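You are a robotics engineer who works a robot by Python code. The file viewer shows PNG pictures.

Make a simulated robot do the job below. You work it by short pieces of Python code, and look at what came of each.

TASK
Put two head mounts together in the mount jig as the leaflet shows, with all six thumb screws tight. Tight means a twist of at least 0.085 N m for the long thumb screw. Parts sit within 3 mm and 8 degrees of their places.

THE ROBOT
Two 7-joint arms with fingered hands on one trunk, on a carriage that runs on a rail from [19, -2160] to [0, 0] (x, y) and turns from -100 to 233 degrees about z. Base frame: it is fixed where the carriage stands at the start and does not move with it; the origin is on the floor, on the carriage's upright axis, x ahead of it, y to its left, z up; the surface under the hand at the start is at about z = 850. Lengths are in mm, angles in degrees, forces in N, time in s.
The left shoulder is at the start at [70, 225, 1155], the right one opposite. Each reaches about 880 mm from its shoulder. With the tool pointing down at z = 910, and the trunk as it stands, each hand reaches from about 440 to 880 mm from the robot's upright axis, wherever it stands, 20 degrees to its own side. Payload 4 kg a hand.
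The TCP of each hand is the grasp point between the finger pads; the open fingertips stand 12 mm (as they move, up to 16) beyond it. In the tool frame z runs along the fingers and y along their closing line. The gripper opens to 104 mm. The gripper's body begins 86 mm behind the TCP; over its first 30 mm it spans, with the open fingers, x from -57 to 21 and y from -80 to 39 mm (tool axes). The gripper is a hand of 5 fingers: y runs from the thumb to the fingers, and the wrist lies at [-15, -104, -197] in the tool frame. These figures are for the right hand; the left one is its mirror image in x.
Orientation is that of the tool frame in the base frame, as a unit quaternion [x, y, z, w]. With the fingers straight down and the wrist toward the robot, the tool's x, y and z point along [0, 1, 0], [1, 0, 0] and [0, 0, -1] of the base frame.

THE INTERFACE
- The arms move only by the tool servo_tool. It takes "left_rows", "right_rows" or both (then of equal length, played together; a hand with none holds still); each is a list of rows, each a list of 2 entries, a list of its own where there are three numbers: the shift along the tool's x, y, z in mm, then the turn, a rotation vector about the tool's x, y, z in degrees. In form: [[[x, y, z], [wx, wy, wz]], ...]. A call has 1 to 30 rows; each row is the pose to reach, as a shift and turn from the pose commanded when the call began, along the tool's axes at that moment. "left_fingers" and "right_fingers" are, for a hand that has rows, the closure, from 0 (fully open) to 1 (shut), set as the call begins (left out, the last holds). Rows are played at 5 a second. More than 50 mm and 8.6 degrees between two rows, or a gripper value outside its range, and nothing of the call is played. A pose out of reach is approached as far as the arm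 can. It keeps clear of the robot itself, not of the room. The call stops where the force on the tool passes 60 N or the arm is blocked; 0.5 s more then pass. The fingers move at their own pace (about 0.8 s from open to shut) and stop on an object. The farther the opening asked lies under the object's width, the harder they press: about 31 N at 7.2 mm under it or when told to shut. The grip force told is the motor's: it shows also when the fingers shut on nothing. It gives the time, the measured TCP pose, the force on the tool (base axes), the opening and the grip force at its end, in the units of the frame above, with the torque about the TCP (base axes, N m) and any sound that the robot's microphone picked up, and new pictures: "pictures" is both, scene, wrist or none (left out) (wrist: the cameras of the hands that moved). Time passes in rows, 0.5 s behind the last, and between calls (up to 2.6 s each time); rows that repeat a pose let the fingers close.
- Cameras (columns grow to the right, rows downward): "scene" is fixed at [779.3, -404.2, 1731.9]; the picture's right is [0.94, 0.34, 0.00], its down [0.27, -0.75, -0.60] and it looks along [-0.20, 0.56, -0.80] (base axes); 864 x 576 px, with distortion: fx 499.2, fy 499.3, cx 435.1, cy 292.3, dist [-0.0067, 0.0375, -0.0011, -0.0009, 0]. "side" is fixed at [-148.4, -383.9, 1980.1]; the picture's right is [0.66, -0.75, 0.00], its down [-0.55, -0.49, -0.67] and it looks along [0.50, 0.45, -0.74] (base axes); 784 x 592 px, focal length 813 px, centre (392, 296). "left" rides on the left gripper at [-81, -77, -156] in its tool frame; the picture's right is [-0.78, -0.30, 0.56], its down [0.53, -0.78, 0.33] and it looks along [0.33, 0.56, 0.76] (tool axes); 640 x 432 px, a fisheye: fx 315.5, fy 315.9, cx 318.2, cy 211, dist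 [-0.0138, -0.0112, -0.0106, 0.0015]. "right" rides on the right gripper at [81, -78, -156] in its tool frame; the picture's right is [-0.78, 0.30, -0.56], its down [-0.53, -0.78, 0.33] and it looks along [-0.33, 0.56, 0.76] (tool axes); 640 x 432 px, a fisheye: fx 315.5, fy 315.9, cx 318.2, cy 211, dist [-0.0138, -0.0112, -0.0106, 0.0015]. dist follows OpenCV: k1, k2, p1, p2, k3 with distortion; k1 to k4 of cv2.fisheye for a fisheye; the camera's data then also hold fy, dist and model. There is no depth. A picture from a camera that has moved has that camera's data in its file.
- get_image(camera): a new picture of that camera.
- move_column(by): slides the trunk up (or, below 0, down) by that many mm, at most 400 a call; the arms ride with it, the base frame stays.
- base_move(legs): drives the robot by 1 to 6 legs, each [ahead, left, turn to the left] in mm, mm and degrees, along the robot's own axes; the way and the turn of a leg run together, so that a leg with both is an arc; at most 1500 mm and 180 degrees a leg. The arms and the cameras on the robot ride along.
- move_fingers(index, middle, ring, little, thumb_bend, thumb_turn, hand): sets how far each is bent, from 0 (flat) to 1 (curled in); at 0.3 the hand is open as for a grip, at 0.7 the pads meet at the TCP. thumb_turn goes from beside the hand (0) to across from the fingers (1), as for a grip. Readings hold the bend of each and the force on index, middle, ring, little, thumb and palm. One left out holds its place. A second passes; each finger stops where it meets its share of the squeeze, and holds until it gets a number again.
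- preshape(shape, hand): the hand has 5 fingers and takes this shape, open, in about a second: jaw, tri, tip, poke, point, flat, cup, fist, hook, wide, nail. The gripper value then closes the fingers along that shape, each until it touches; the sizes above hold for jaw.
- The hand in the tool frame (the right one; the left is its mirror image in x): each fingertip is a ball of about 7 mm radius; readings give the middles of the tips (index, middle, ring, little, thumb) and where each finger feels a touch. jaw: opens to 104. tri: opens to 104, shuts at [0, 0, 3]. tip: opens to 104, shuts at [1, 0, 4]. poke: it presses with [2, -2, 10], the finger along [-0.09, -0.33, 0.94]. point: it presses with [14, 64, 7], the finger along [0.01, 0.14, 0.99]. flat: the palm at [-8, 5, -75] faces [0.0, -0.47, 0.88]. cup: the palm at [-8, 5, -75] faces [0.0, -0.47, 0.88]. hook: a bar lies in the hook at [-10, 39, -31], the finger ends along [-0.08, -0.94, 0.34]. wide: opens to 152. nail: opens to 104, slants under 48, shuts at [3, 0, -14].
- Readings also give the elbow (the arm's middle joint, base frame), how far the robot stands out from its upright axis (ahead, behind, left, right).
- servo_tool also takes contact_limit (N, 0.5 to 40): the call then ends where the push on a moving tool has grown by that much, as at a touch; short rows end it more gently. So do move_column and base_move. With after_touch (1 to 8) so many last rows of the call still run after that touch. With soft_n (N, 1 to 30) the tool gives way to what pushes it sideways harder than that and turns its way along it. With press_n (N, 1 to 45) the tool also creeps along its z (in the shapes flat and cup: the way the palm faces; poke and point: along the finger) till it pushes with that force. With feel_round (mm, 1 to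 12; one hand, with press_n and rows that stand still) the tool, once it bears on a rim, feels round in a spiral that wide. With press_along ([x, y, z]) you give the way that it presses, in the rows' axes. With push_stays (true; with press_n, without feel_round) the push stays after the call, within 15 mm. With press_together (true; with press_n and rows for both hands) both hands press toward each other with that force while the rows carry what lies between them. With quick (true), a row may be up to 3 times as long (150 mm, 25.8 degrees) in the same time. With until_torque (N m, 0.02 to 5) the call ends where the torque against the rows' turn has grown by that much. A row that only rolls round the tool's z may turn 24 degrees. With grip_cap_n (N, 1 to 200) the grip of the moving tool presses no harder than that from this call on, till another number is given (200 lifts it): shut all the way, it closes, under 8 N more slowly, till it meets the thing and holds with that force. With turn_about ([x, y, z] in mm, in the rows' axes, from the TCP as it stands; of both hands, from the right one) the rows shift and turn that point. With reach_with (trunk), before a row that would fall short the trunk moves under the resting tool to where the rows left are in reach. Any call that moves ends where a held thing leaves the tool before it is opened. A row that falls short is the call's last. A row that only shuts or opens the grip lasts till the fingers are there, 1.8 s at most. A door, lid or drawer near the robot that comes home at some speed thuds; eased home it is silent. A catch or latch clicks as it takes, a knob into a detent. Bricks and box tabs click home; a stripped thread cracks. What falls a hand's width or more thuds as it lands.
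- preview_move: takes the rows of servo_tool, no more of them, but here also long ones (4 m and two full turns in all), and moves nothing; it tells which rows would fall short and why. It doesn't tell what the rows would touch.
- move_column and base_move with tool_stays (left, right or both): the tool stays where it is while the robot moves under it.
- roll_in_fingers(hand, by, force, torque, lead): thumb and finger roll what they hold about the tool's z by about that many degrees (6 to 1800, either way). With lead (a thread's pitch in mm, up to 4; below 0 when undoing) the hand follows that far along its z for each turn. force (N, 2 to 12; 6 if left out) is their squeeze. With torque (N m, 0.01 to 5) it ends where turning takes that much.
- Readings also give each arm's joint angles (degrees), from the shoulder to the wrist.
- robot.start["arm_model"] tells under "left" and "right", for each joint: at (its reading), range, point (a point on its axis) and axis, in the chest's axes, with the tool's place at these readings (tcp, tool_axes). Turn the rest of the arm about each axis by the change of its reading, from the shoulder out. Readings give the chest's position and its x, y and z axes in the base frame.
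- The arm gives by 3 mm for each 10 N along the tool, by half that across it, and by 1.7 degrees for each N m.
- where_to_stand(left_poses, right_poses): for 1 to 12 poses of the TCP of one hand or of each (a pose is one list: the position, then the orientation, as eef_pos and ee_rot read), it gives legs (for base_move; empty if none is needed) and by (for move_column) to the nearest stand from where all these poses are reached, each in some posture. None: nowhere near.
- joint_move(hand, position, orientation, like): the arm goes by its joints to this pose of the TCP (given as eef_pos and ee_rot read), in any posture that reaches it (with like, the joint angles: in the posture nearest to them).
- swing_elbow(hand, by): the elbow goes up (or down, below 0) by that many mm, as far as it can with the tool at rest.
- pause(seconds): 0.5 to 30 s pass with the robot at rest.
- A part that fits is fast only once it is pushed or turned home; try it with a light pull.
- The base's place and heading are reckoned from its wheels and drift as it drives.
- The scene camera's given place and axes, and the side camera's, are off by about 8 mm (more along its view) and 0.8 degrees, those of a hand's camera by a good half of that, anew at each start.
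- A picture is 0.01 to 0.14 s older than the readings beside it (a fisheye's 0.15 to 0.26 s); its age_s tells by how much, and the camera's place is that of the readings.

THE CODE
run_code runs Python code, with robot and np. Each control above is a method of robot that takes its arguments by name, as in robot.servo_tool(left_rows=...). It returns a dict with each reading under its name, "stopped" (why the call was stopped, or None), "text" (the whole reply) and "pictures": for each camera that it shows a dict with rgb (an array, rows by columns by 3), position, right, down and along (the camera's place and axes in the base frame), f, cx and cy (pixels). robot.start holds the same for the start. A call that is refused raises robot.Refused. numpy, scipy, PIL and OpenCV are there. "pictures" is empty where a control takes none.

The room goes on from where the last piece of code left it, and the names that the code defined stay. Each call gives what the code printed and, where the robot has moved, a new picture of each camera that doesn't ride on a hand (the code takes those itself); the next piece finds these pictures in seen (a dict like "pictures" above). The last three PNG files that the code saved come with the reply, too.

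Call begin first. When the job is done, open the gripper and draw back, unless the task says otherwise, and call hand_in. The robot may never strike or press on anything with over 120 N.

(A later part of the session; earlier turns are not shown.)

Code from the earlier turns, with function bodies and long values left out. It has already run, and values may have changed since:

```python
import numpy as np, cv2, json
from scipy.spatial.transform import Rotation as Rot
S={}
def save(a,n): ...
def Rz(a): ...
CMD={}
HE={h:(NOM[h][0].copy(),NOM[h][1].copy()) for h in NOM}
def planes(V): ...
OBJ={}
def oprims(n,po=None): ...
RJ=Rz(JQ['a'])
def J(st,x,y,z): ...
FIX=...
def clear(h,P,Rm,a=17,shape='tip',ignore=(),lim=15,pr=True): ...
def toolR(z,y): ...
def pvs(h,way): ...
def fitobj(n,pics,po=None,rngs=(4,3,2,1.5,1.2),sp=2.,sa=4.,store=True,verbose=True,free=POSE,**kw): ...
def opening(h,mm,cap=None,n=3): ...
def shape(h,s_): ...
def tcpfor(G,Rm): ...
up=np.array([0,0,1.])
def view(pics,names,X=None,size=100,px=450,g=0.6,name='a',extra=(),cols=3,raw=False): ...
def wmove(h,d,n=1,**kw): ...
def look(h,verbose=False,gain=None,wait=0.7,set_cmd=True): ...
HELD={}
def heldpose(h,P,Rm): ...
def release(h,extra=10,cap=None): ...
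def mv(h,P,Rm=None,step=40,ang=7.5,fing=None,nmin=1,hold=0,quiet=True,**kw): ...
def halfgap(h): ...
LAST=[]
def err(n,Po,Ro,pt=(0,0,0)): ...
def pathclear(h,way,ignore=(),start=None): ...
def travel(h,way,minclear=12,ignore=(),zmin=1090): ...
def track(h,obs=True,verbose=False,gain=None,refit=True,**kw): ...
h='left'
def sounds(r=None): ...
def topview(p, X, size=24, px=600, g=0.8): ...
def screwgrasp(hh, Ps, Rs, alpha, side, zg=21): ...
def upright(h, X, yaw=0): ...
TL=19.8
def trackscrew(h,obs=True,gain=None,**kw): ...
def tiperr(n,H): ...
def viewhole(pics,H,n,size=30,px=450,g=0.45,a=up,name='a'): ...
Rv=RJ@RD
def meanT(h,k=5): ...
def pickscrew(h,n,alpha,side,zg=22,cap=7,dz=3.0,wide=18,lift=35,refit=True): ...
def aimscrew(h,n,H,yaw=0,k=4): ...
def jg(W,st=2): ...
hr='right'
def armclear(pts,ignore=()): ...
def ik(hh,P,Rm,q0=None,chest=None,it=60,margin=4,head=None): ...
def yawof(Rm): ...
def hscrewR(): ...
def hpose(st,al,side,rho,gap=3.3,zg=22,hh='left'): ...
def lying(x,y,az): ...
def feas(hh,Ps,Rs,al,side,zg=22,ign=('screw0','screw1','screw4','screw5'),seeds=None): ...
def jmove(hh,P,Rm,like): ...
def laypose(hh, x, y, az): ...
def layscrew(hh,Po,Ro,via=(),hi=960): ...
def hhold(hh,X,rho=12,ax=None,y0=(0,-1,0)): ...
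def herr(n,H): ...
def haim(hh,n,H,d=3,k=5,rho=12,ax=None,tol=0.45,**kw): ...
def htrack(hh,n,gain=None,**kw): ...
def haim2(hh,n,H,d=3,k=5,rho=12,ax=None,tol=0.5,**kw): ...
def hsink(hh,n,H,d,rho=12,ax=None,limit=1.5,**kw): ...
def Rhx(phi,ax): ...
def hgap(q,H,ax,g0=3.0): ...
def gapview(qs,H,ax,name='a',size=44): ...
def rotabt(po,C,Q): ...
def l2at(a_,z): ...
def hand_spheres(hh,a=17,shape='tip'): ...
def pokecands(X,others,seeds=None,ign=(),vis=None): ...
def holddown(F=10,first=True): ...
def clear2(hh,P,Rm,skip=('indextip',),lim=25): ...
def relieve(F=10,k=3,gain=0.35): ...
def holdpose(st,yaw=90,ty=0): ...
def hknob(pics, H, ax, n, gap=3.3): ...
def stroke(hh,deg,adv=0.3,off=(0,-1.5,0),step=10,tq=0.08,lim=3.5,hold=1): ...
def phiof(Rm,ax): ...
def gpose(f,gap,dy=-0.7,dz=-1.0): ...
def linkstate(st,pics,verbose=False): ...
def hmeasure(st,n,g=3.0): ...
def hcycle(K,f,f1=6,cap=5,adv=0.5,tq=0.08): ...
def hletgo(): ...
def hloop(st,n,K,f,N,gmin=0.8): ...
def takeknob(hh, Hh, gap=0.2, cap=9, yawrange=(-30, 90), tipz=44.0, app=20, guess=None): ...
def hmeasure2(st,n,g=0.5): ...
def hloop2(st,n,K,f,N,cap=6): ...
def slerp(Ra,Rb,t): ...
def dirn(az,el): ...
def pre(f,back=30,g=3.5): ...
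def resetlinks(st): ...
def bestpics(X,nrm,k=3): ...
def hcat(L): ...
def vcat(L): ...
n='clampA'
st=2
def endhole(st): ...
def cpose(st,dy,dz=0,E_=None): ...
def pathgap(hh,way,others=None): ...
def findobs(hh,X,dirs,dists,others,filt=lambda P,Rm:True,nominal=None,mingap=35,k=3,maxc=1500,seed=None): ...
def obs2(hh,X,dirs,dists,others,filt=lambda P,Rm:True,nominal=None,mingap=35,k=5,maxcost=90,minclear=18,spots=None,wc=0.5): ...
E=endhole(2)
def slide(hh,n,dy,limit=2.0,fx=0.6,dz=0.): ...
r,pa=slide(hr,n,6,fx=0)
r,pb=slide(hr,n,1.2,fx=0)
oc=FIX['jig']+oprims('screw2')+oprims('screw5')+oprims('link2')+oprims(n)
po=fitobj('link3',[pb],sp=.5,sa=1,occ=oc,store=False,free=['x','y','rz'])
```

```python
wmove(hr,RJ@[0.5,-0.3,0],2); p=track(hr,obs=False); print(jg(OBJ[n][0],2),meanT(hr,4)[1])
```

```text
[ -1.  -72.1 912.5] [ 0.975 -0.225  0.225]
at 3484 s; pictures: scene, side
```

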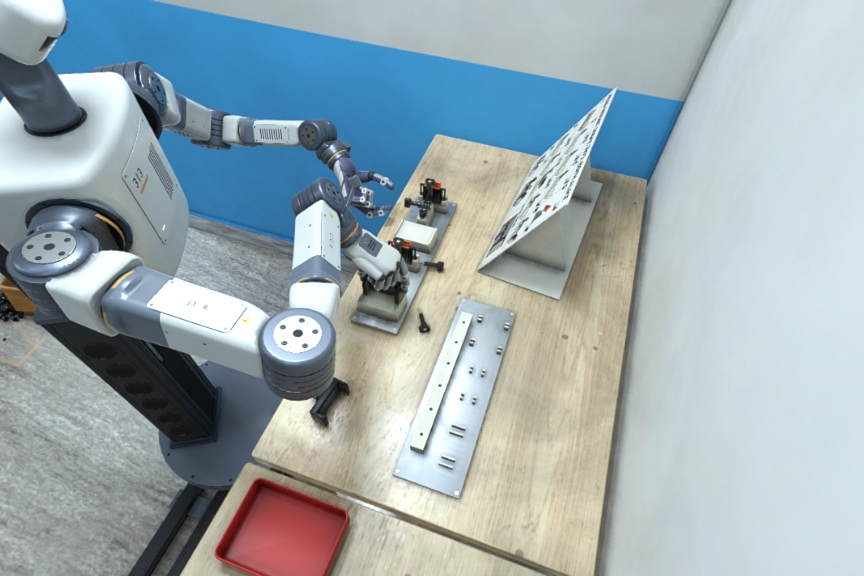

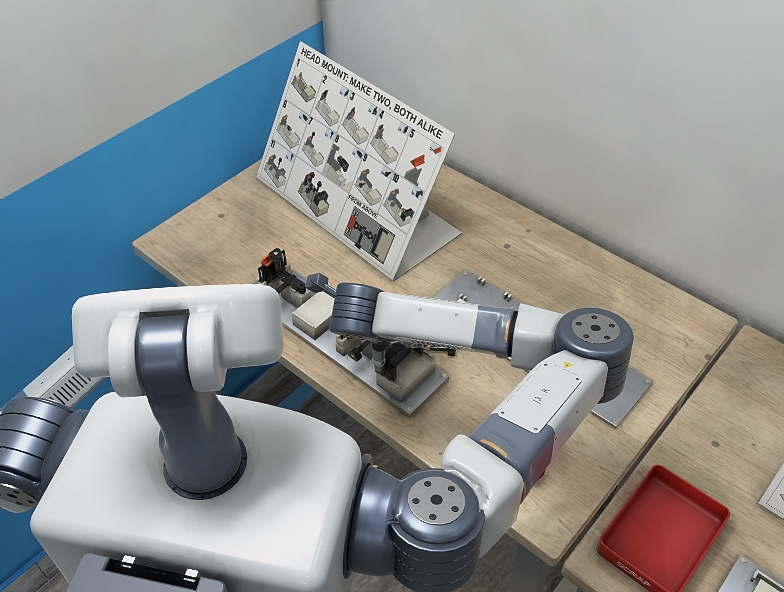

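```python
release(hr,12); print(S['right_finger forces'],S['right_opening']); r=wmove(hr,[0,0,15],4); print(sounds(r)); p1=look(hr,gain=1); wmove(hr,[0,0,30],3); p2=look(hr,gain=1); opening(hr,20)
OBJ[n]=(OBJ[n][0]*[1,1,0]+[0,0,911.6],RJ)
def over(hh,X,dist,yaw=0): Rm=Rz(yaw)@Rv; return X+[0,0,dist]-Rm@HE[hh][0],Rm
HT=E*[1,1,0]+[0,0,919.3]
P,Rm=over(hr,HT,142); travel(hr,[(P*[1,1,0]+[0,0,CMD[hr][0][2]],Rm),(P,Rm)],minclear=8,zmin=1120); p3=look(hr,gain=1)
d=HT-p3['position']; print(d); 
if np.linalg.norm(d[:2])>1.5: wmove(hr,d*[1,1,0],2); p3=look(hr,gain=1)
oc=FIX['jig']+oprims('screw2')+oprims('screw5')+oprims('link2')
fitobj(n,[p1,p2,p3],sp=1,sa=1.5,occ=oc+oprims('link3')); fitobj('link3',[p1,p2,p3],sp=.7,sa=1.5,occ=oc+oprims(n)); print(jg(OBJ[n][0],2),Rot.from_matrix(RJ.T@OBJ[n][1]).as_rotvec(degrees=True),jg(endhole(2),2))
save(hcat([topview(p3,HT,24,600,0.5),topview(p3,HT+RJ@[0,-10,0],110,600,0.6)]),'a')
```

```text
[0.0, 0.0, 0.0, 0.1, 0.1, 0.0] 95.0
[]
  at [562. 108. 910.] elbow [502.7, -221.8, 1138.6] clear (8.3, 'jig', 'thumbtip') arm (91, 'screw2')
[  -1.736   -0.635 -141.472]
  fit clampA n 830 med 0.28 d [ 0.57 -1.07 -0.25] da [0.2 0.2 0.2] sd [0.06 0.05 0.14 0.12 0.21 0.07]
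  fit link3 n 237 med 0.24 d [-0.09  0.06  0.01] da [-0.1  0.6 -0. ] sd [0.09 0.11 0.25 0.87 0.6  0.29]
[ -0.5 -73.1 911.4] [0.246 0.181 0.178] [ -0.5 -72.9 912.1]
at 3496 s; pictures: scene, side, a.png
```

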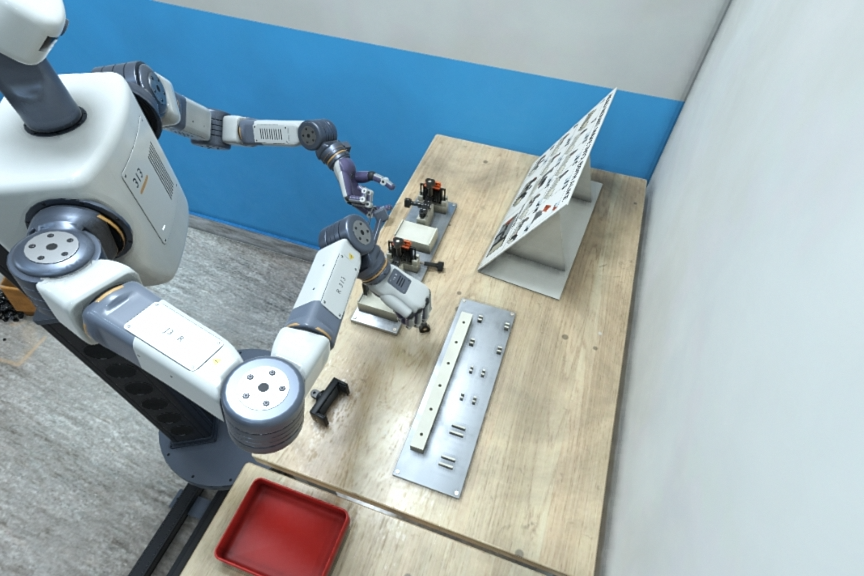

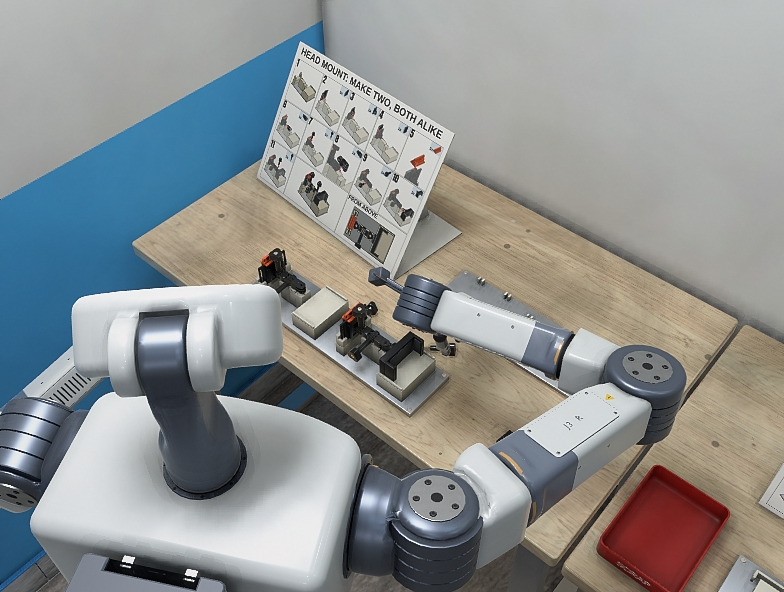

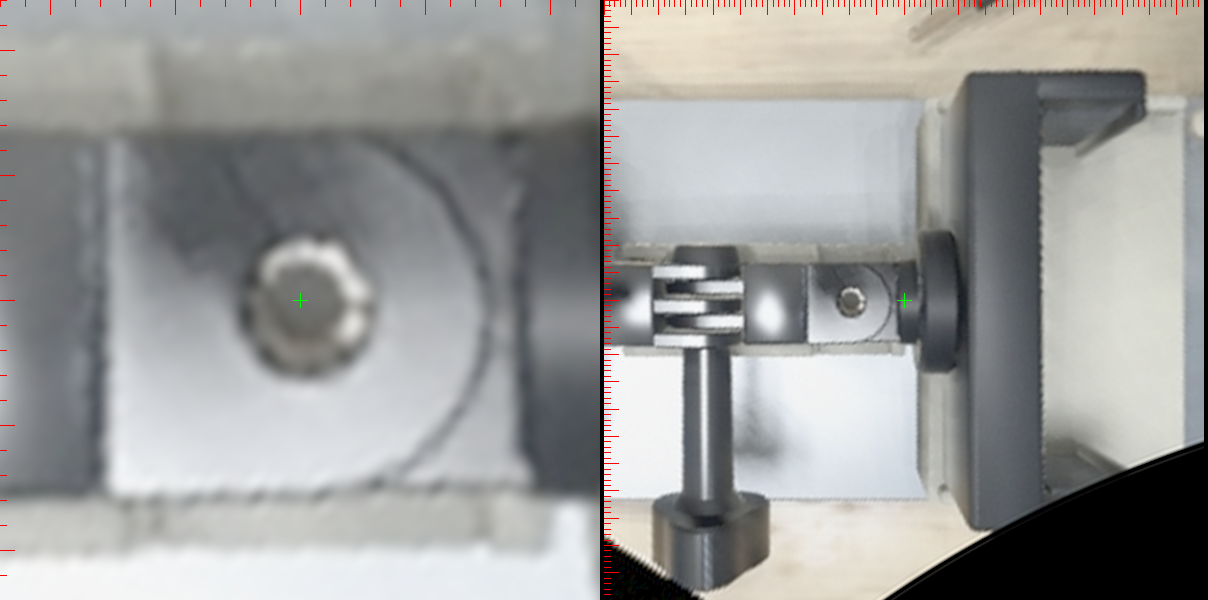

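```python
HB={2:HT+RJ@[-0.25,-0.3,0]}
wmove(hr,[0,0,25],2); p4=look(hr,gain=1)
n='screw1'; fitobj(n,[p3,p4],sp=1.5,sa=3,free=['x','y','rz'])
for al in (45,50,55,60):
    G,Rm=screwgrasp(hr,*OBJ[n],al,1,22); Pg=tcpfor(G+[0,0,3],Rm); print(al,np.round(Pg),round(yawof(Rm)),clear(hr,Pg,Rm,17,pr=False,ignore=[n],lim=20),np.round(ik(hr,Pg,Rm,it=60)[0]))
view([p3,p4],[n],size=110,px=420,raw=True,cols=4)
```

```text
  fit screw1 n 436 med 0.20 d [ 0.04 -0.39  0.  ] da [0.  0.  0.5] sd [0.06 0.07 0.16]
45 [577. 134. 863.] 32 [(1.7, 'rack', 'little'), (2.6, 'table', 'indextip'), (13.4, 'jig', 'thumb')] [ 71.  59. -96. 103.  62. -21.  67.]
50 [577. 134. 863.] 32 [(2.6, 'table', 'indextip'), (4.8, 'rack', 'little'), (11.3, 'jig', 'thumb')] [ 70.  58. -93. 104.  56. -28.  69.]
55 [577. 135. 863.] 32 [(2.6, 'table', 'indextip'), (9.0, 'jig', 'thumb'), (10.2, 'rack', 'little')] [ 70.  57. -92. 106.  52. -35.  71.]
60 [577. 135. 864.] 32 [(2.6, 'table', 'indextip'), (6.7, 'jig', 'thumb'), (11.5, 'rack', 'little'), (18.3, 'clampA', 'thumb')] [ 71.  55. -92. 107.  49. -41.  72.]
at 3497 s; pictures: scene, side, a.png
```

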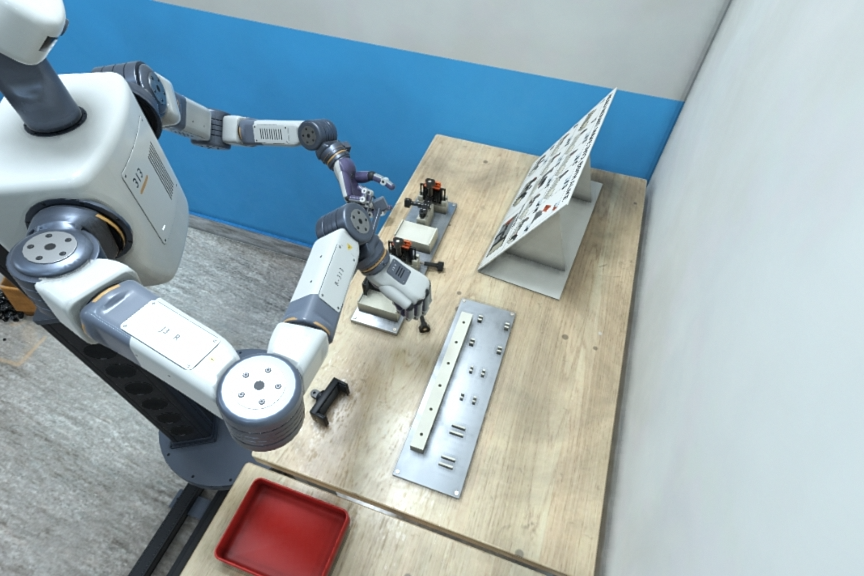

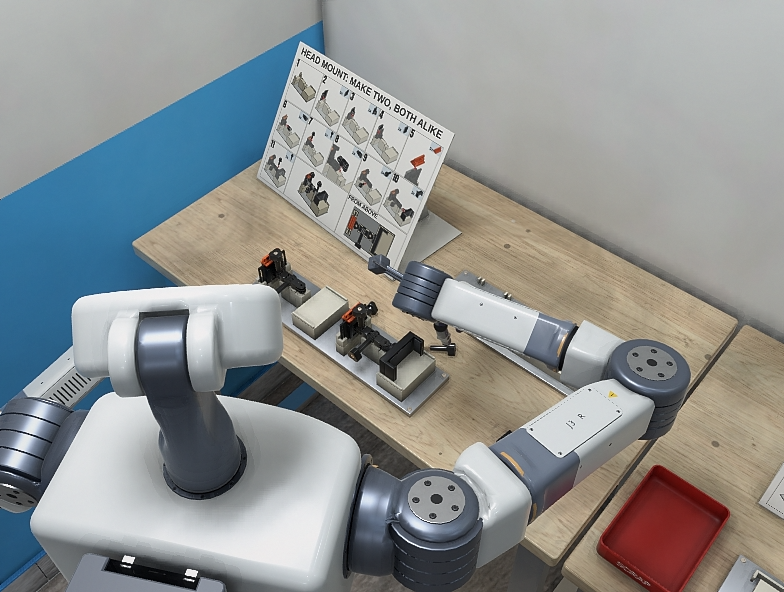

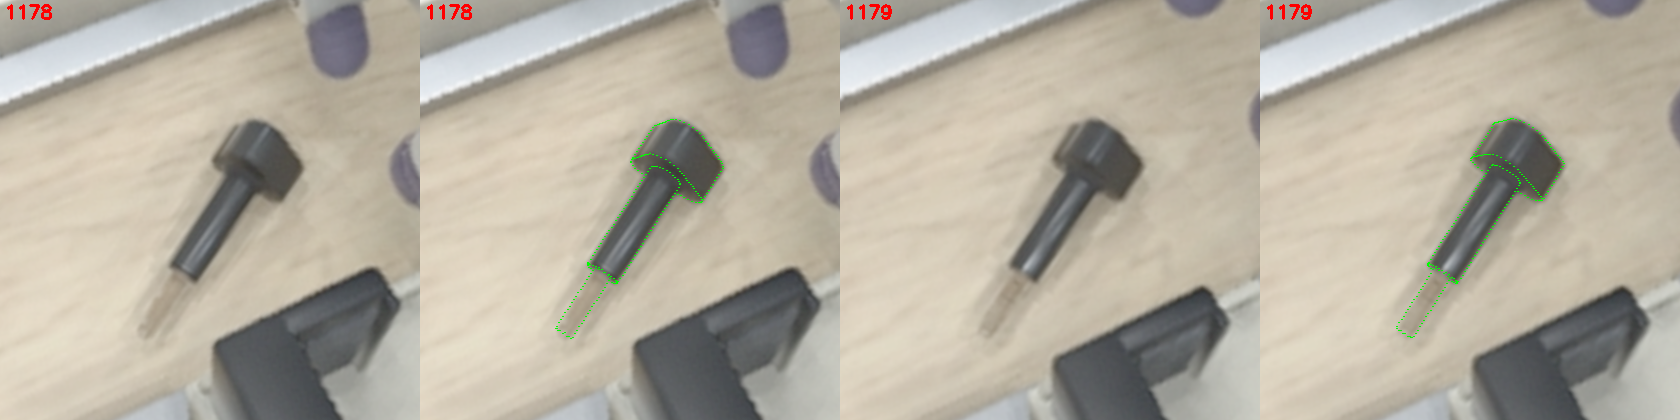

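```python
def simhold(hh,n,al,side=1,zg=22):
    G,Rm=screwgrasp(hh,*OBJ[n],al,side,zg); Pg=tcpfor(G+[0,0,3],Rm); Ps,Rs=OBJ[n]; return (n,Rm.T@(Ps-Pg),Rm.T@Rs),Pg,Rm
HELD[hr],Pg,Rg=simhold(hr,n,55)
for dz in (5,15,25,40,55): print(dz,clear(hr,Pg+dz*up,Rg,17,pr=False,ignore=[n],lim=20))
for st_ in (2,1):
    Hh=HB[2]+(J(1,0,0,0)-J(2,0,0,0))*(st_==1)
    for yaw in (0,20,40,60,80,100,120):
        P,Rm=upright(hr,Hh+[0,0,TL-14],yaw); q,ne,pts=ik(hr,P,Rm,it=60); print(st_,yaw,np.round(P),np.round(q),round(ne,1),armclear(pts),clear(hr,P,Rm,17,pr=False,ignore=[n],lim=20))
HELD.pop(hr)
```

```text
5 [(7.6, 'table', 'indextip'), (9.0, 'jig', 'thumb'), (10.2, 'rack', 'little')]
15 [(12.5, 'jig', 'thumb'), (15.1, 'rack', 'little'), (17.6, 'table', 'indextip')]
25 [(15.2, 'jig', 'thumb')]
40 [(19.4, 'jig', 'thumb')]
55 []
2 0 [482. 192. 950.] [ 104.  -13. -131.   72.   90. -110.   85.] 0.5 (63, 'capB') [(8.0, 'screw2', 'middle'), (10.2, 'capA', 'thumb'), (15.0, 'clampA', 'indextip'), (17.9, 'plateA', 'thumb')]
2 20 [481. 191. 950.] [ 105.   -9. -127.   89.   75. -106.   82.] 0.2 (74, 'capA') [(2.7, 'screw2', 'index'), (11.0, 'clampA', 'thumbtip'), (14.1, 'capA', 'index'), (17.9, 'plateA', 'index')]
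2 40 [479. 190. 950.] [ 100.    1. -119.  105.   52. -109.   74.] 0.0 (87, 'clampA') [(-4.6, 'screw2', 'index'), (11.0, 'clampA', 'thumbtip'), (11.6, 'capA', 'index'), (14.8, 'plateA', 'index'), (19.7, 'sliderA', 'index'), (20.0, 'link2', 'indextip')]
2 60 [477. 189. 950.] [  93.   13. -114.  118.   31. -106.   59.] 0.0 (94, 'clampA') [(-5.3, 'screw2', 'index'), (11.0, 'clampA', 'thumbtip'), (12.8, 'capA', 'index'), (15.1, 'plateA', 'index'), (19.8, 'sliderA', 'index')]
2 80 [477. 187. 950.] [  96.   23. -119.  128.   17.  -90.   50.] 0.2 (87, 'clampA') [(6.9, 'screw2', 'index'), (11.1, 'clampA', 'thumbtip'), (17.4, 'capA', 'index')]
2 100 [477. 185. 950.] [  98.   35. -124.  133.    5.  -67.   40.] 0.0 (88, 'clampA') [(11.1, 'clampA', 'thumbtip'), (16.3, 'screw2', 'index')]
2 120 [478. 183. 950.] [ 101.   47. -127.  131.   -3.  -37.   31.] 0.0 (88, 'clampA') [(11.1, 'clampA', 'thumbtip')]
1 0 [481. 392. 950.] [  85.  -19.  -97.   48.   47. -111.   65.] 90.1 (97, 'screw3') [(7.5, 'screw3', 'middle'), (9.7, 'capB', 'thumb'), (19.0, 'plateB', 'thumb')]
1 20 [479. 391. 950.] [  89.  -19. -112.   33.   51. -111.   62.] 93.0 (41, 'clampA') [(2.8, 'screw3', 'index'), (14.3, 'capB', 'index'), (17.2, 'plateB', 'index')]
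1 40 [477. 390. 950.] [  68.  -19.  -79.   55.    1. -109.   32.] 44.3 (77, 'plateB') [(-5.6, 'screw3', 'index'), (13.0, 'capB', 'index'), (15.3, 'plateB', 'index'), (19.3, 'sliderB', 'index')]
1 60 [476. 389. 950.] [  91.  -16. -112.   71.   38.  -90.   46.] 0.0 (97, 'plateA') [(-4.2, 'screw3', 'index'), (13.5, 'capB', 'index'), (15.3, 'plateB', 'index'), (19.4, 'sliderB', 'index')]
1 80 [475. 387. 950.] [  94.   -5. -114.   88.   29.  -78.   43.] 0.1 (84, 'plateA') [(10.4, 'screw3', 'index'), (17.8, 'capB', 'index'), (19.9, 'link0', 'indextip')]
1 100 [475. 385. 950.] [  97.    5. -117.   98.   21.  -59.   39.] 0.0 (66, 'screw2') [(19.5, 'link0', 'indextip'), (19.6, 'screw3', 'index')]
1 120 [476. 383. 950.] [  99.   13. -121.  100.   11.  -35.   36.] 0.1 (55, 'screw2') [(19.0, 'link0', 'indextip')]
at 3497 s; pictures: none, as the robot has not moved
```

```python
opening(hr,18); travel(hr,[(CMD[hr][0]*[1,1,0]+[10,0,950],CMD[hr][1]),(Pg+[0,0,75],Rg),(Pg+55*up,Rg)],zmin=1100)
p=pickscrew(hr,n,55,1,zg=22,lift=45); print(HELD[hr]); view([p],[n],size=100,px=500,raw=True,cols=2)
```

```text
at [577. 135. 918.] elbow [470.9, -316.4, 1126.1] clear (18.8, 'clampA', 'thumb') arm (104, 'clampA')
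  fine 1 e [-0.44  0.02 -0.44] ea [-0.06 -0.12 -0.02] nm 341
  fit screw1 n 194 med 0.20 d [-0.19  0.15  0.  ] da [ 0.   0.  -1.3] sd [0.11 0.11 0.27]
  fine 2 e [-0.55 -0.37 -0.25] ea [-0.2   0.16  0.  ] nm 370
  fine 3 e [ 0.64 -0.64 -0.42] ea [ 0.25 -0.05  0.07] nm 379
  down e [ 0.44 -0.69 -0.99] [-0.8, 0.5, 0.9] [1.1, 0.0, 0.0, 0.0, 0.4, 0.1] [None, None, None, None, [-5.0, -18.5, 12.7]]
  grip open 8.5 force 2.9 ff [2.8, 0.0, 0.0, 0.1, 4.1, 0.0] F [0.6, 0.0, 1.7] tips [1.  8.1 4.1] [  0.5 -12.8   3.1] None
  fit screw1 n 94 med 0.31 d [-0.54 -0.57 -0.19] da [-1.3 -3.1  0.7] sd [0.33 0.35 0.79 2.11 2.3  0.91]
  open 7.4 [2.6, 0.0, 0.0, 0.0, 2.6, 0.1] [[-0.5, 4.4, 4.8], None, None, None, [0.0, -7.5, 5.0]]
('screw1', array([17.223, -0.94 , 18.398]), array([[ 0.613, -0.024, -0.79 ],
       [-0.034, -0.999,  0.005],
       [-0.789,  0.024, -0.613]]))
at 3518 s; pictures: scene, side, a.png
```

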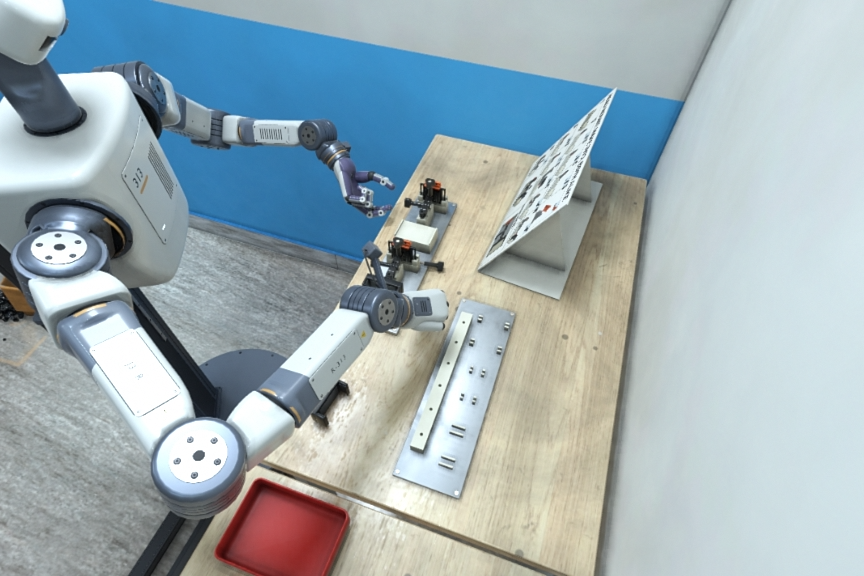

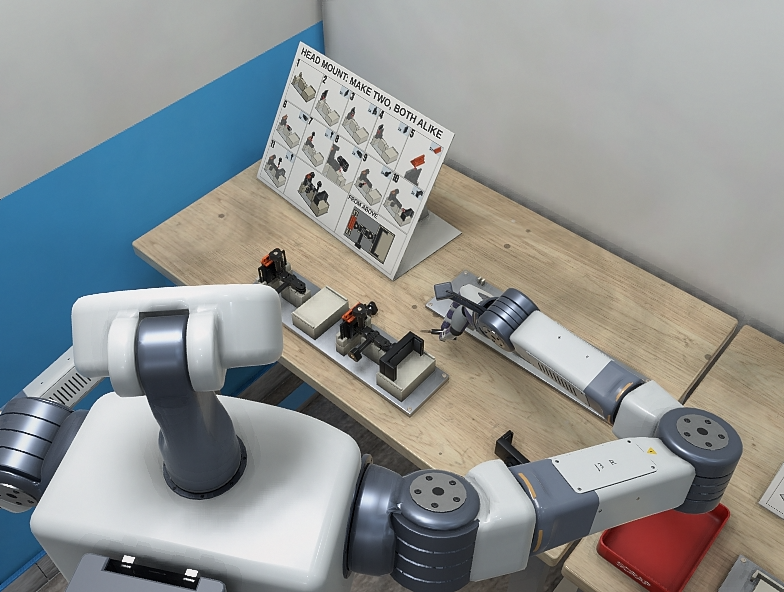

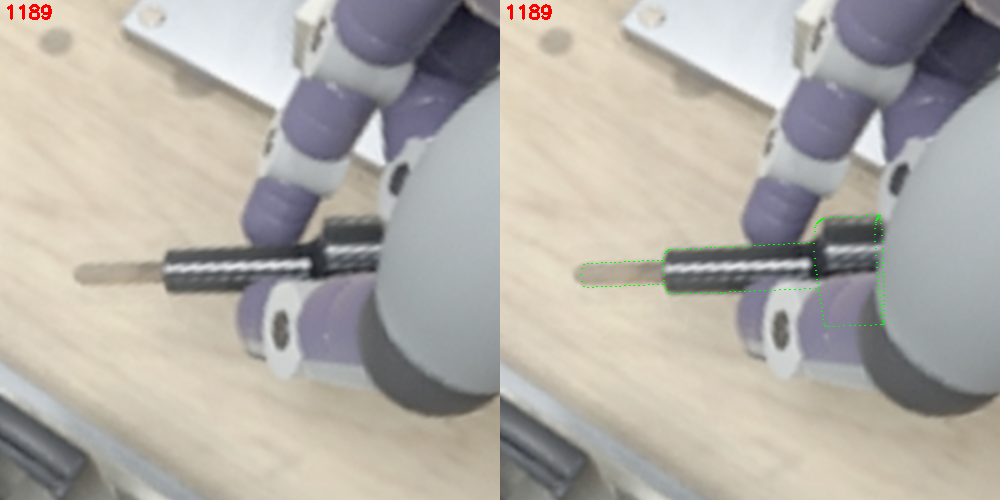

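```python
shape(h,'tip'); opening(h,18)
P0,R0_=CMD[h]; Rmid=toolR([0.6,0.157,-0.785],[0,-0.978,-0.2])
way=[(P0+[-10,10,90],R0_),(np.array([390,440,1020.]),Rmid),(np.array([410,450,1050.]),Rz(-45)@Rv),(np.array([410,450,1050.]),Rz(-20)@Rv)]
print(pvs(h,way),pathclear(h,way))
travel(h,way,zmin=1120); print(S['left_joint angles'])
```

```text
ok (37.8, 'screw4', 'indextip', [380.0, 417.0, 957.0])
  at [ 410.  450. 1050.] elbow [16.6, 562.2, 1159.0] clear (37.8, 'screw4', 'indextip') arm (182, 'sidewall')
[80.5, 52.3, -67.0, 99.1, 89.1, -69.2, -3.6]
at 3530 s; pictures: scene, side
```

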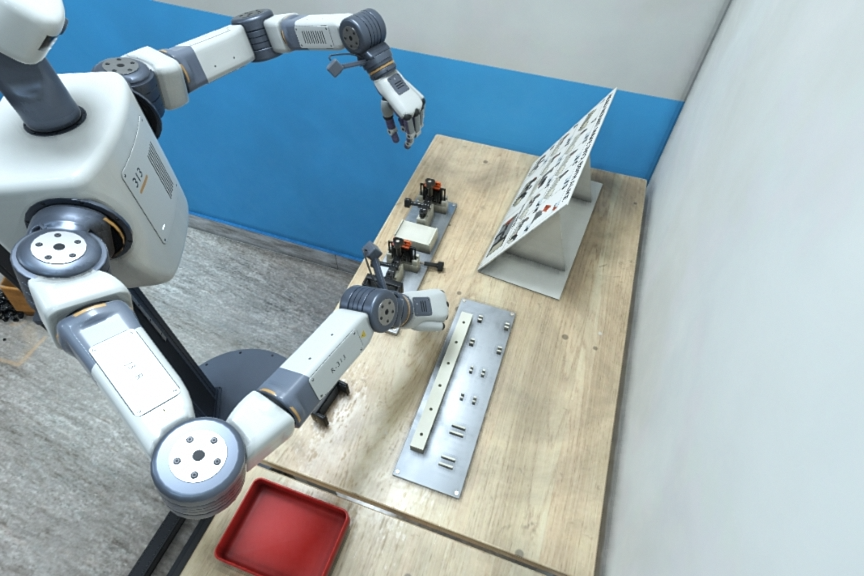

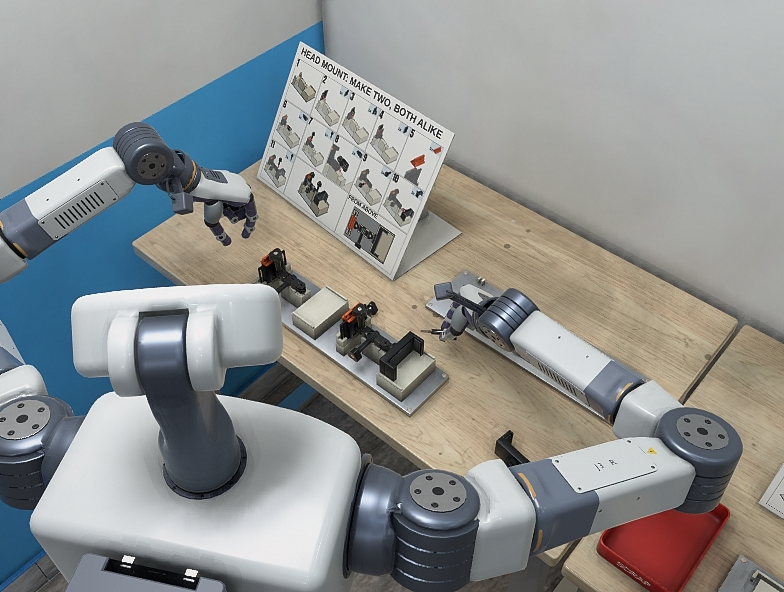

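```python
Hh=HB[2]; YAW=105
Ph,Rh_=upright(hr,Hh+[0,0,TL+25],YAW); P0,R0_=CMD[hr]
way=[(P0*[1,1,0]+[0,0,1000],R0_),(np.array([540,150,1030.]),slerp(R0_,Rh_,0.5)),(Ph*[1,1,0]+[0,0,1030],Rh_),(Ph,Rh_)]
print(pvs(hr,way+[upright(hr,Hh+[0,0,TL-15],YAW)]),pathclear(hr,way),pathgap(hr,way))
travel(hr,way,zmin=1100); print(S['right_joint angles'],S['right_finger forces'])
p=look(hr,gain=1); print(p['nm']); OBJ[n]=heldpose(hr,p['Pt'],p['Rt']); view([p],[n,'link3','clampA'],X=Hh+[0,0,25],size=130,px=560,raw=True,cols=2)
others=[upright(hr,Hh+[0,0,TL+d],YAW) for d in (25,0,-15)]
c=obs2(h,Hh+[0,0,10],[dirn(az,el) for az in(-125,-135,-145) for el in (25,35)],[160,180,200,220],others,nominal=Rz(-40)@Rv,k=5,mingap=40)
```

```text
ok (22.9, 'screw2', 'index', [478.0, 186.0, 989.0]) 208.13085742028395
  at [478. 186. 989.] elbow [499.8, -244.6, 1165.7] clear (22.9, 'screw2', 'index') arm (139, 'clampA')
[86.0, 46.5, -99.7, 135.0, 19.0, -60.3, 16.1] [2.9, 0.1, 0.1, 0.0, 2.7, 0.0]
226
0 160 (190, -130) [583. 293. 930.] cam [-0.47  0.67  0.57] z [ 0.45 -0.04 -0.89] y [ 0.67 -0.65  0.36] gap 53 [ 67.  27. -75.  84.  78. -32. -27.] path (26.9, 'jig') 54
1 160 (190, -130) [565. 307. 933.] cam [-0.58  0.58  0.57] z [ 0.46  0.05 -0.89] y [ 0.76 -0.54  0.37] gap 43 [ 67.  31. -77.  93.  54. -32.  -0.] path (19.7, 'jig') 43
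2 160 (120, -130) [550. 289. 932.] cam [-0.74  0.52  0.42] z [ 0.57  0.1  -0.82] y [ 0.66 -0.65  0.38] gap 43 [ 64.  33. -77.  99.  45. -30.  -2.] path (19.2, 'jig') 43
3 160 (190, -60) [587. 249. 951.] cam [-0.47  0.67  0.57] z [ 0.51 -0.23 -0.83] y [ 0.49 -0.71  0.5 ] gap 54 [ 63.  24. -68.  80. 100. -33. -55.] path (18.2, 'capA') 55
4 160 (190, -130) [579. 291. 963.] cam [-0.58  0.58  0.57] z [ 0.6   0.09 -0.8 ] y [ 0.61 -0.7   0.38] gap 43 [ 68.  30. -77.  93.  55. -29. -13.] path (30.3, 'capA') 44
at 3536 s; pictures: scene, side, a.png
```

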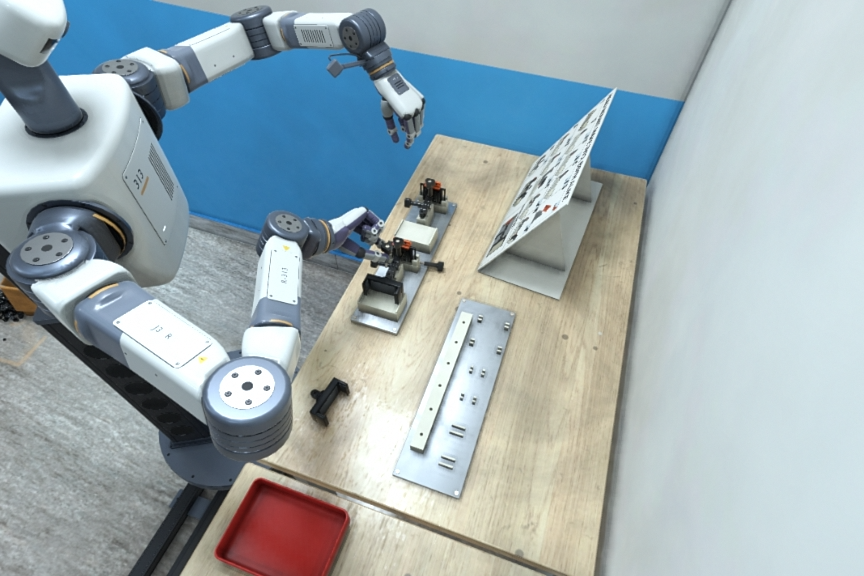

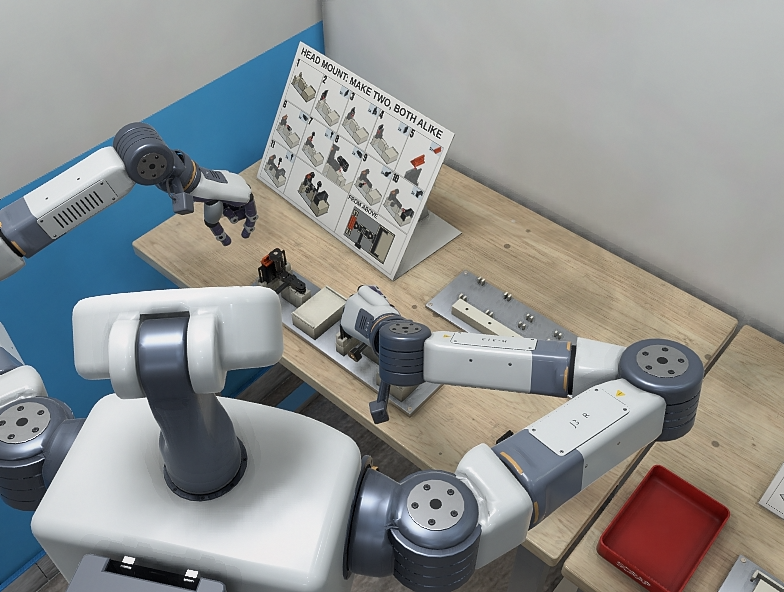

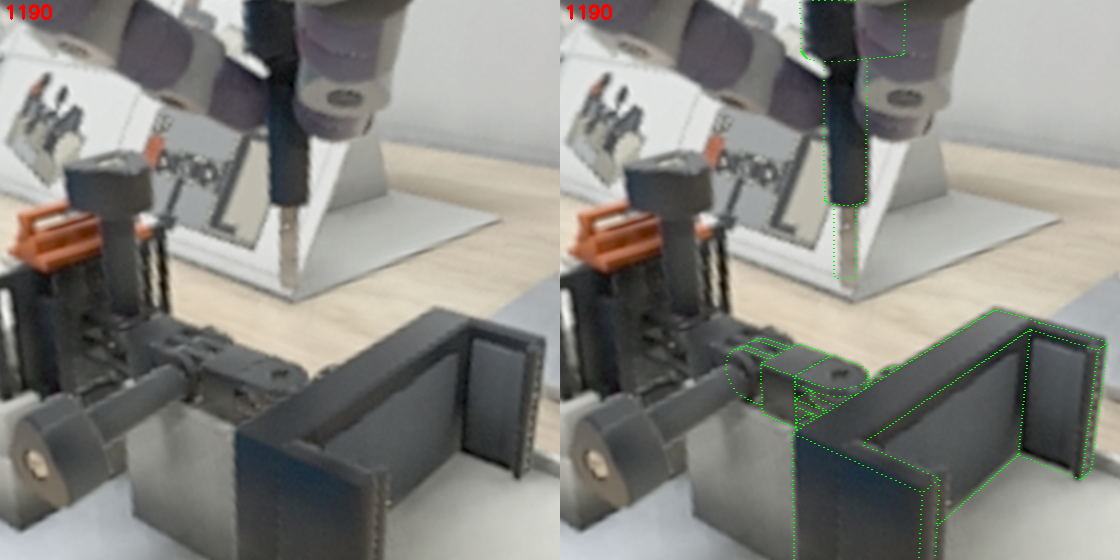

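```python
def sight(X,d,hh,poses,dist=170,ign=()):
    pts=X+np.outer(np.arange(12,dist,3.),d); g=1e9
    for P,Rm in poses:
        nm,Hs,r=hand_spheres(hh,halfgap(hh)); Hs=Hs@Rm.T+P; g=min(g,(np.linalg.norm(pts[:,None]-Hs[None],axis=2)-r[None]).min())
    g2=1e9
    for k in list(FIX)+list(OBJ):
        if k in ign: continue
        g2=min(g2,np.min([(pts@N.T-dd).max(1) for N,dd in map(planes,FIX[k] if k in FIX else oprims(k))]))
    return round(g),round(g2)
ps=[upright(hr,Hh+[0,0,TL+3],YAW)]
for az in(-100,-115,-125,-135,-145,150,135,120):
    print(az,[(el,sight(Hh+[0,0,4],dirn(az,el),hr,ps,ign=[n]),sight(Hh+[0,0,24],dirn(az,el),hr,ps,ign=[n])) for el in (5,12,20,30)])
```

```text
-100 [(5, (35, 5), (16, 21)), (12, (33, 6), (15, 22)), (20, (31, 8), (13, 22)), (30, (26, 10), (9, 22))]
-115 [(5, (34, 5), (15, 21)), (12, (32, 6), (13, 22)), (20, (30, 8), (12, 24)), (30, (23, 10), (6, 24))]
-125 [(5, (34, 5), (14, 21)), (12, (32, 6), (13, 22)), (20, (29, 8), (11, 24)), (30, (22, 10), (5, 25))]
-135 [(5, (33, 5), (14, 21)), (12, (31, 6), (12, 22)), (20, (28, 8), (10, 23)), (30, (21, 10), (4, 25))]
-145 [(5, (33, 5), (13, 14)), (12, (31, 6), (12, 17)), (20, (28, 8), (9, 18)), (30, (22, 10), (5, 21))]
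150 [(5, (34, 5), (15, 13)), (12, (33, 6), (14, 14)), (20, (30, 8), (12, 16)), (30, (26, 10), (10, 20))]
135 [(5, (35, 5), (16, 21)), (12, (33, 6), (15, 22)), (20, (31, 8), (14, 23)), (30, (28, 10), (12, 25))]
120 [(5, (36, 5), (18, 21)), (12, (34, 6), (17, 22)), (20, (32, 8), (15, 24)), (30, (29, 10), (13, 25))]
at 3536 s; pictures: none, as the robot has not moved
```

```python
c=obs2(h,Hh+[0,0,12],[dirn(az,el) for az in(-130,-140,-148) for el in (22,29)],[175,190,205,220],others,nominal=Rz(-40)@Rv,k=5,mingap=48,minclear=25,spots=[(a,b) for a in(60,120,170) for b in(-110,-70,-30)])
```

```text
0 175 (170, -110) [567. 289. 942.] cam [-0.56  0.67  0.48] z [ 0.52 -0.12 -0.84] y [ 0.6  -0.65  0.46] gap 68 [ 65.  31. -73.  88.  85. -26. -35.] path (26.3, 'jig') 70
1 175 (170, -110) [548. 303. 941.] cam [-0.67  0.56  0.48] z [ 0.53 -0.03 -0.84] y [ 0.71 -0.53  0.46] gap 56 [ 63.  35. -74.  97.  53. -26.  -0.] path (26.9, 'jig') 59
2 175 (170, -110) [580. 277. 940.] cam [-0.46  0.74  0.48] z [ 0.5  -0.19 -0.85] y [ 0.52 -0.72  0.46] gap 77 [ 63.  26. -68.  80. 100. -35. -56.] path (27.7, 'capA') 77
3 175 (170, -110) [570. 284. 955.] cam [-0.6   0.71  0.37] z [ 0.65 -0.16 -0.74] y [ 0.47 -0.67  0.57] gap 63 [ 62.  32. -72.  89. 100. -19. -57.] path (29.5, 'capA') 64
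4 175 (170, -110) [575. 274. 971.] cam [-0.56  0.67  0.48] z [ 0.65 -0.07 -0.75] y [ 0.43 -0.78  0.45] gap 52 [ 67.  31. -74.  90.  89. -24. -50.] path (27.8, 'plateA') 52
at 3536 s; pictures: none, as the robot has not moved
```

```python
P,Rm=c[0]; way=[(np.array([520,380,1050.]),slerp(CMD[h][1],Rm,0.7)),(P+[0,15,60],Rm),(P,Rm)]; print(pathgap(h,way))
travel(h,way,zmin=1110); look(h,gain=1)
Ph,Rh_=upright(hr,Hh+[0,0,TL+10],YAW); mv(hr,Ph,Rh_,step=5)
trackscrew(hr,gain=1,rng=3.5,sl=5); trackscrew(hr,rng=2,sl=3); print(tiperr(n,Hh),[p['nm'] for p in LAST]); viewhole(LAST,Hh+[0,0,0],n,size=60,px=450)
```

```text
70.09041657676099
  at [567. 289. 942.] elbow [120.8, 516.7, 1124.9] clear (26.3, 'jig', 'thumb') arm (47, 'screw3')
  screwfit [(np.float64(-1.75), np.float64(0.2)), (np.float64(-2.75), np.float64(5.0))] dz [-0.1 -0.1] d [-0.96 -3.06 -0.12] axis [0.056 0.052 0.997]
  screwfit [(np.float64(1.15), np.float64(-2.0)), (np.float64(0.25), np.float64(1.5))] dz [-0.1  0.2] d [-0.57  1.01  0.03] axis [0.098 0.043 0.994]
[-3.43 -1.78 10.67] [205, 141]
at 3545 s; pictures: scene, side, a.png
```

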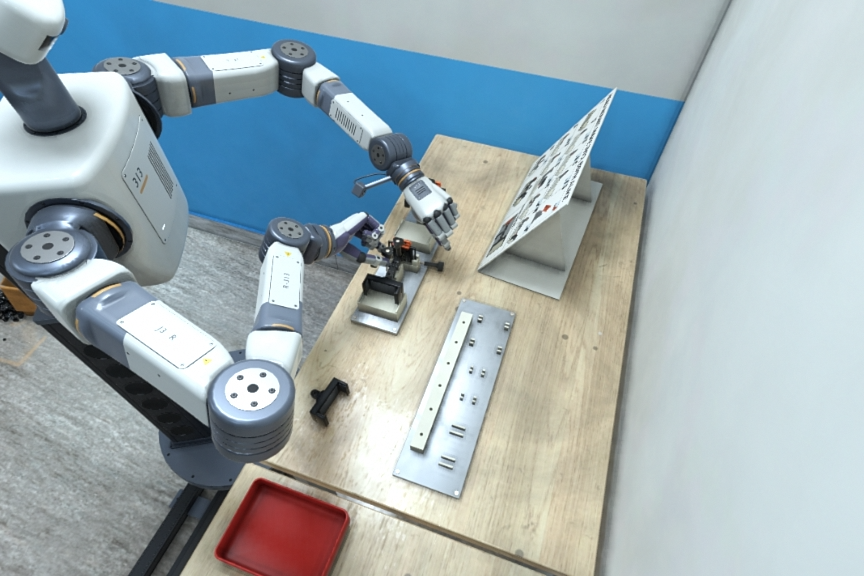

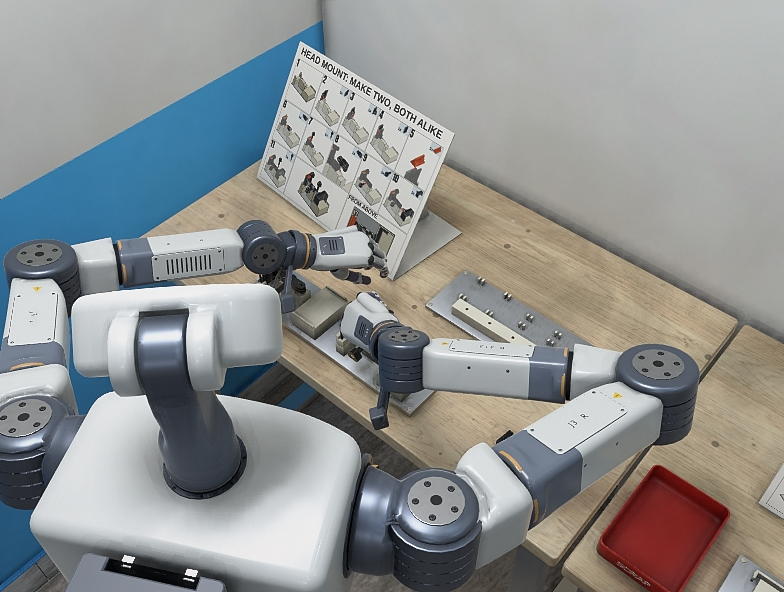

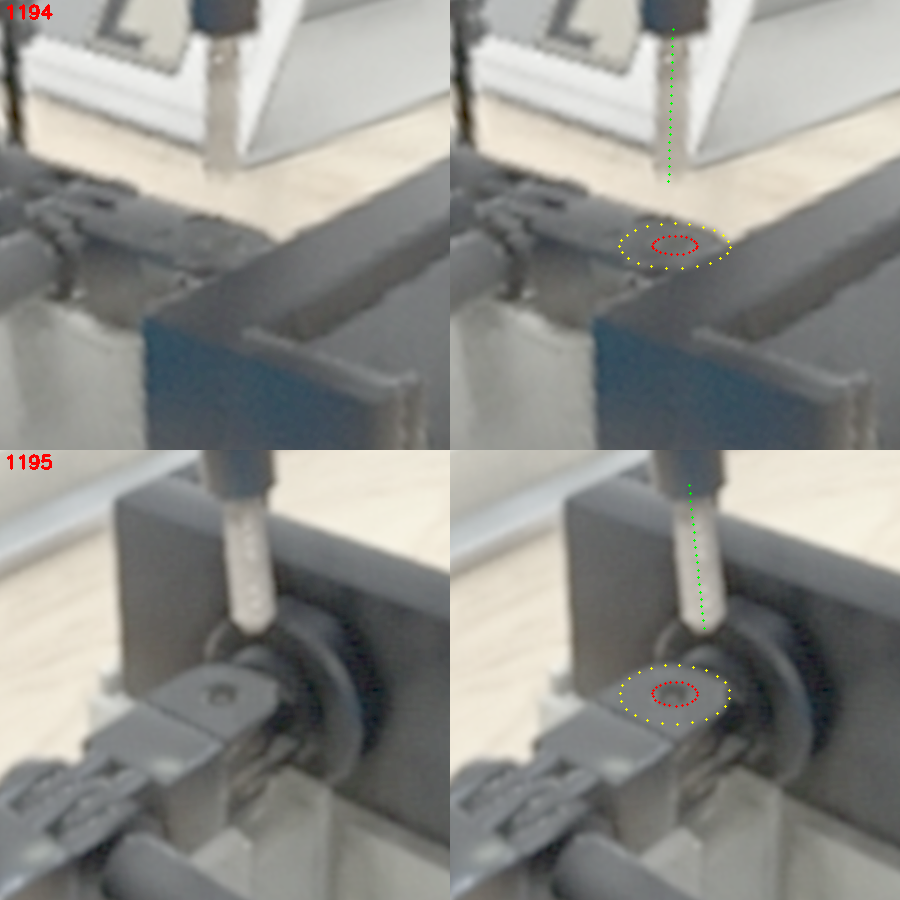

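```python
trackscrew(hr,rng=2,sl=3)
Ph,Rh_=upright(hr,Hh+[0,0,TL+8],YAW); mv(hr,Ph,Rh_,step=4,ang=3,nmin=3); trackscrew(hr,rng=2,sl=3); print(tiperr(n,Hh))
aimscrew(hr,n,Hh,YAW,k=5); trackscrew(hr,rng=1.5,sl=2); print(tiperr(n,Hh),clear(hr,*upright(hr,Hh+[0,0,TL-15],YAW),17,pr=False,ignore=[n],lim=20)); viewhole(LAST,Hh,n,size=44,px=450)
```

```text
screwfit [(np.float64(-0.05), np.float64(0.0)), (np.float64(0.05), np.float64(0.0))] dz [-0.2  0.2] d [ 0.07 -0.01 -0.01] axis [0.098 0.043 0.994]
  screwfit [(np.float64(0.1), np.float64(0.8)), (np.float64(-0.25), np.float64(-0.8))] dz [-0.1  0.4] d [-0.26 -0.08  0.15] axis [-0.016  0.001  1.   ]
[-0.32 -0.55  7.81]
  screwfit [(np.float64(-0.05), np.float64(0.0)), (np.float64(-0.35), np.float64(-2.0))] dz [-0.   0.2] d [-0.24 -0.26  0.1 ] axis [-0.026 -0.024  0.999]
[0.29 0.29 2.77] [2.6, 0.0, 0.0, 0.0, 2.7, 0.0]
  screwfit [(np.float64(-0.05), np.float64(0.5)), (np.float64(-0.05), np.float64(0.5))] dz [-0.2  0.2] d [-0.01 -0.07  0.  ] axis [-0.001  0.016  1.   ]
[0.09 0.11 3.36] [2.7, 0.0, 0.0, 0.0, 2.7, 0.0]
  screwfit [(np.float64(-0.05), np.float64(0.0)), (np.float64(0.05), np.float64(0.0))] dz [-0.2  0.2] d [ 0.07 -0.01  0.  ] axis [-0.001  0.016  1.   ]
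[0.17 0.09 3.31] [(9.8, 'clampA', 'thumbtip'), (15.5, 'screw2', 'index'), (19.4, 'link3', 'thumbtip')]
at 3554 s; pictures: scene, side, a.png
```

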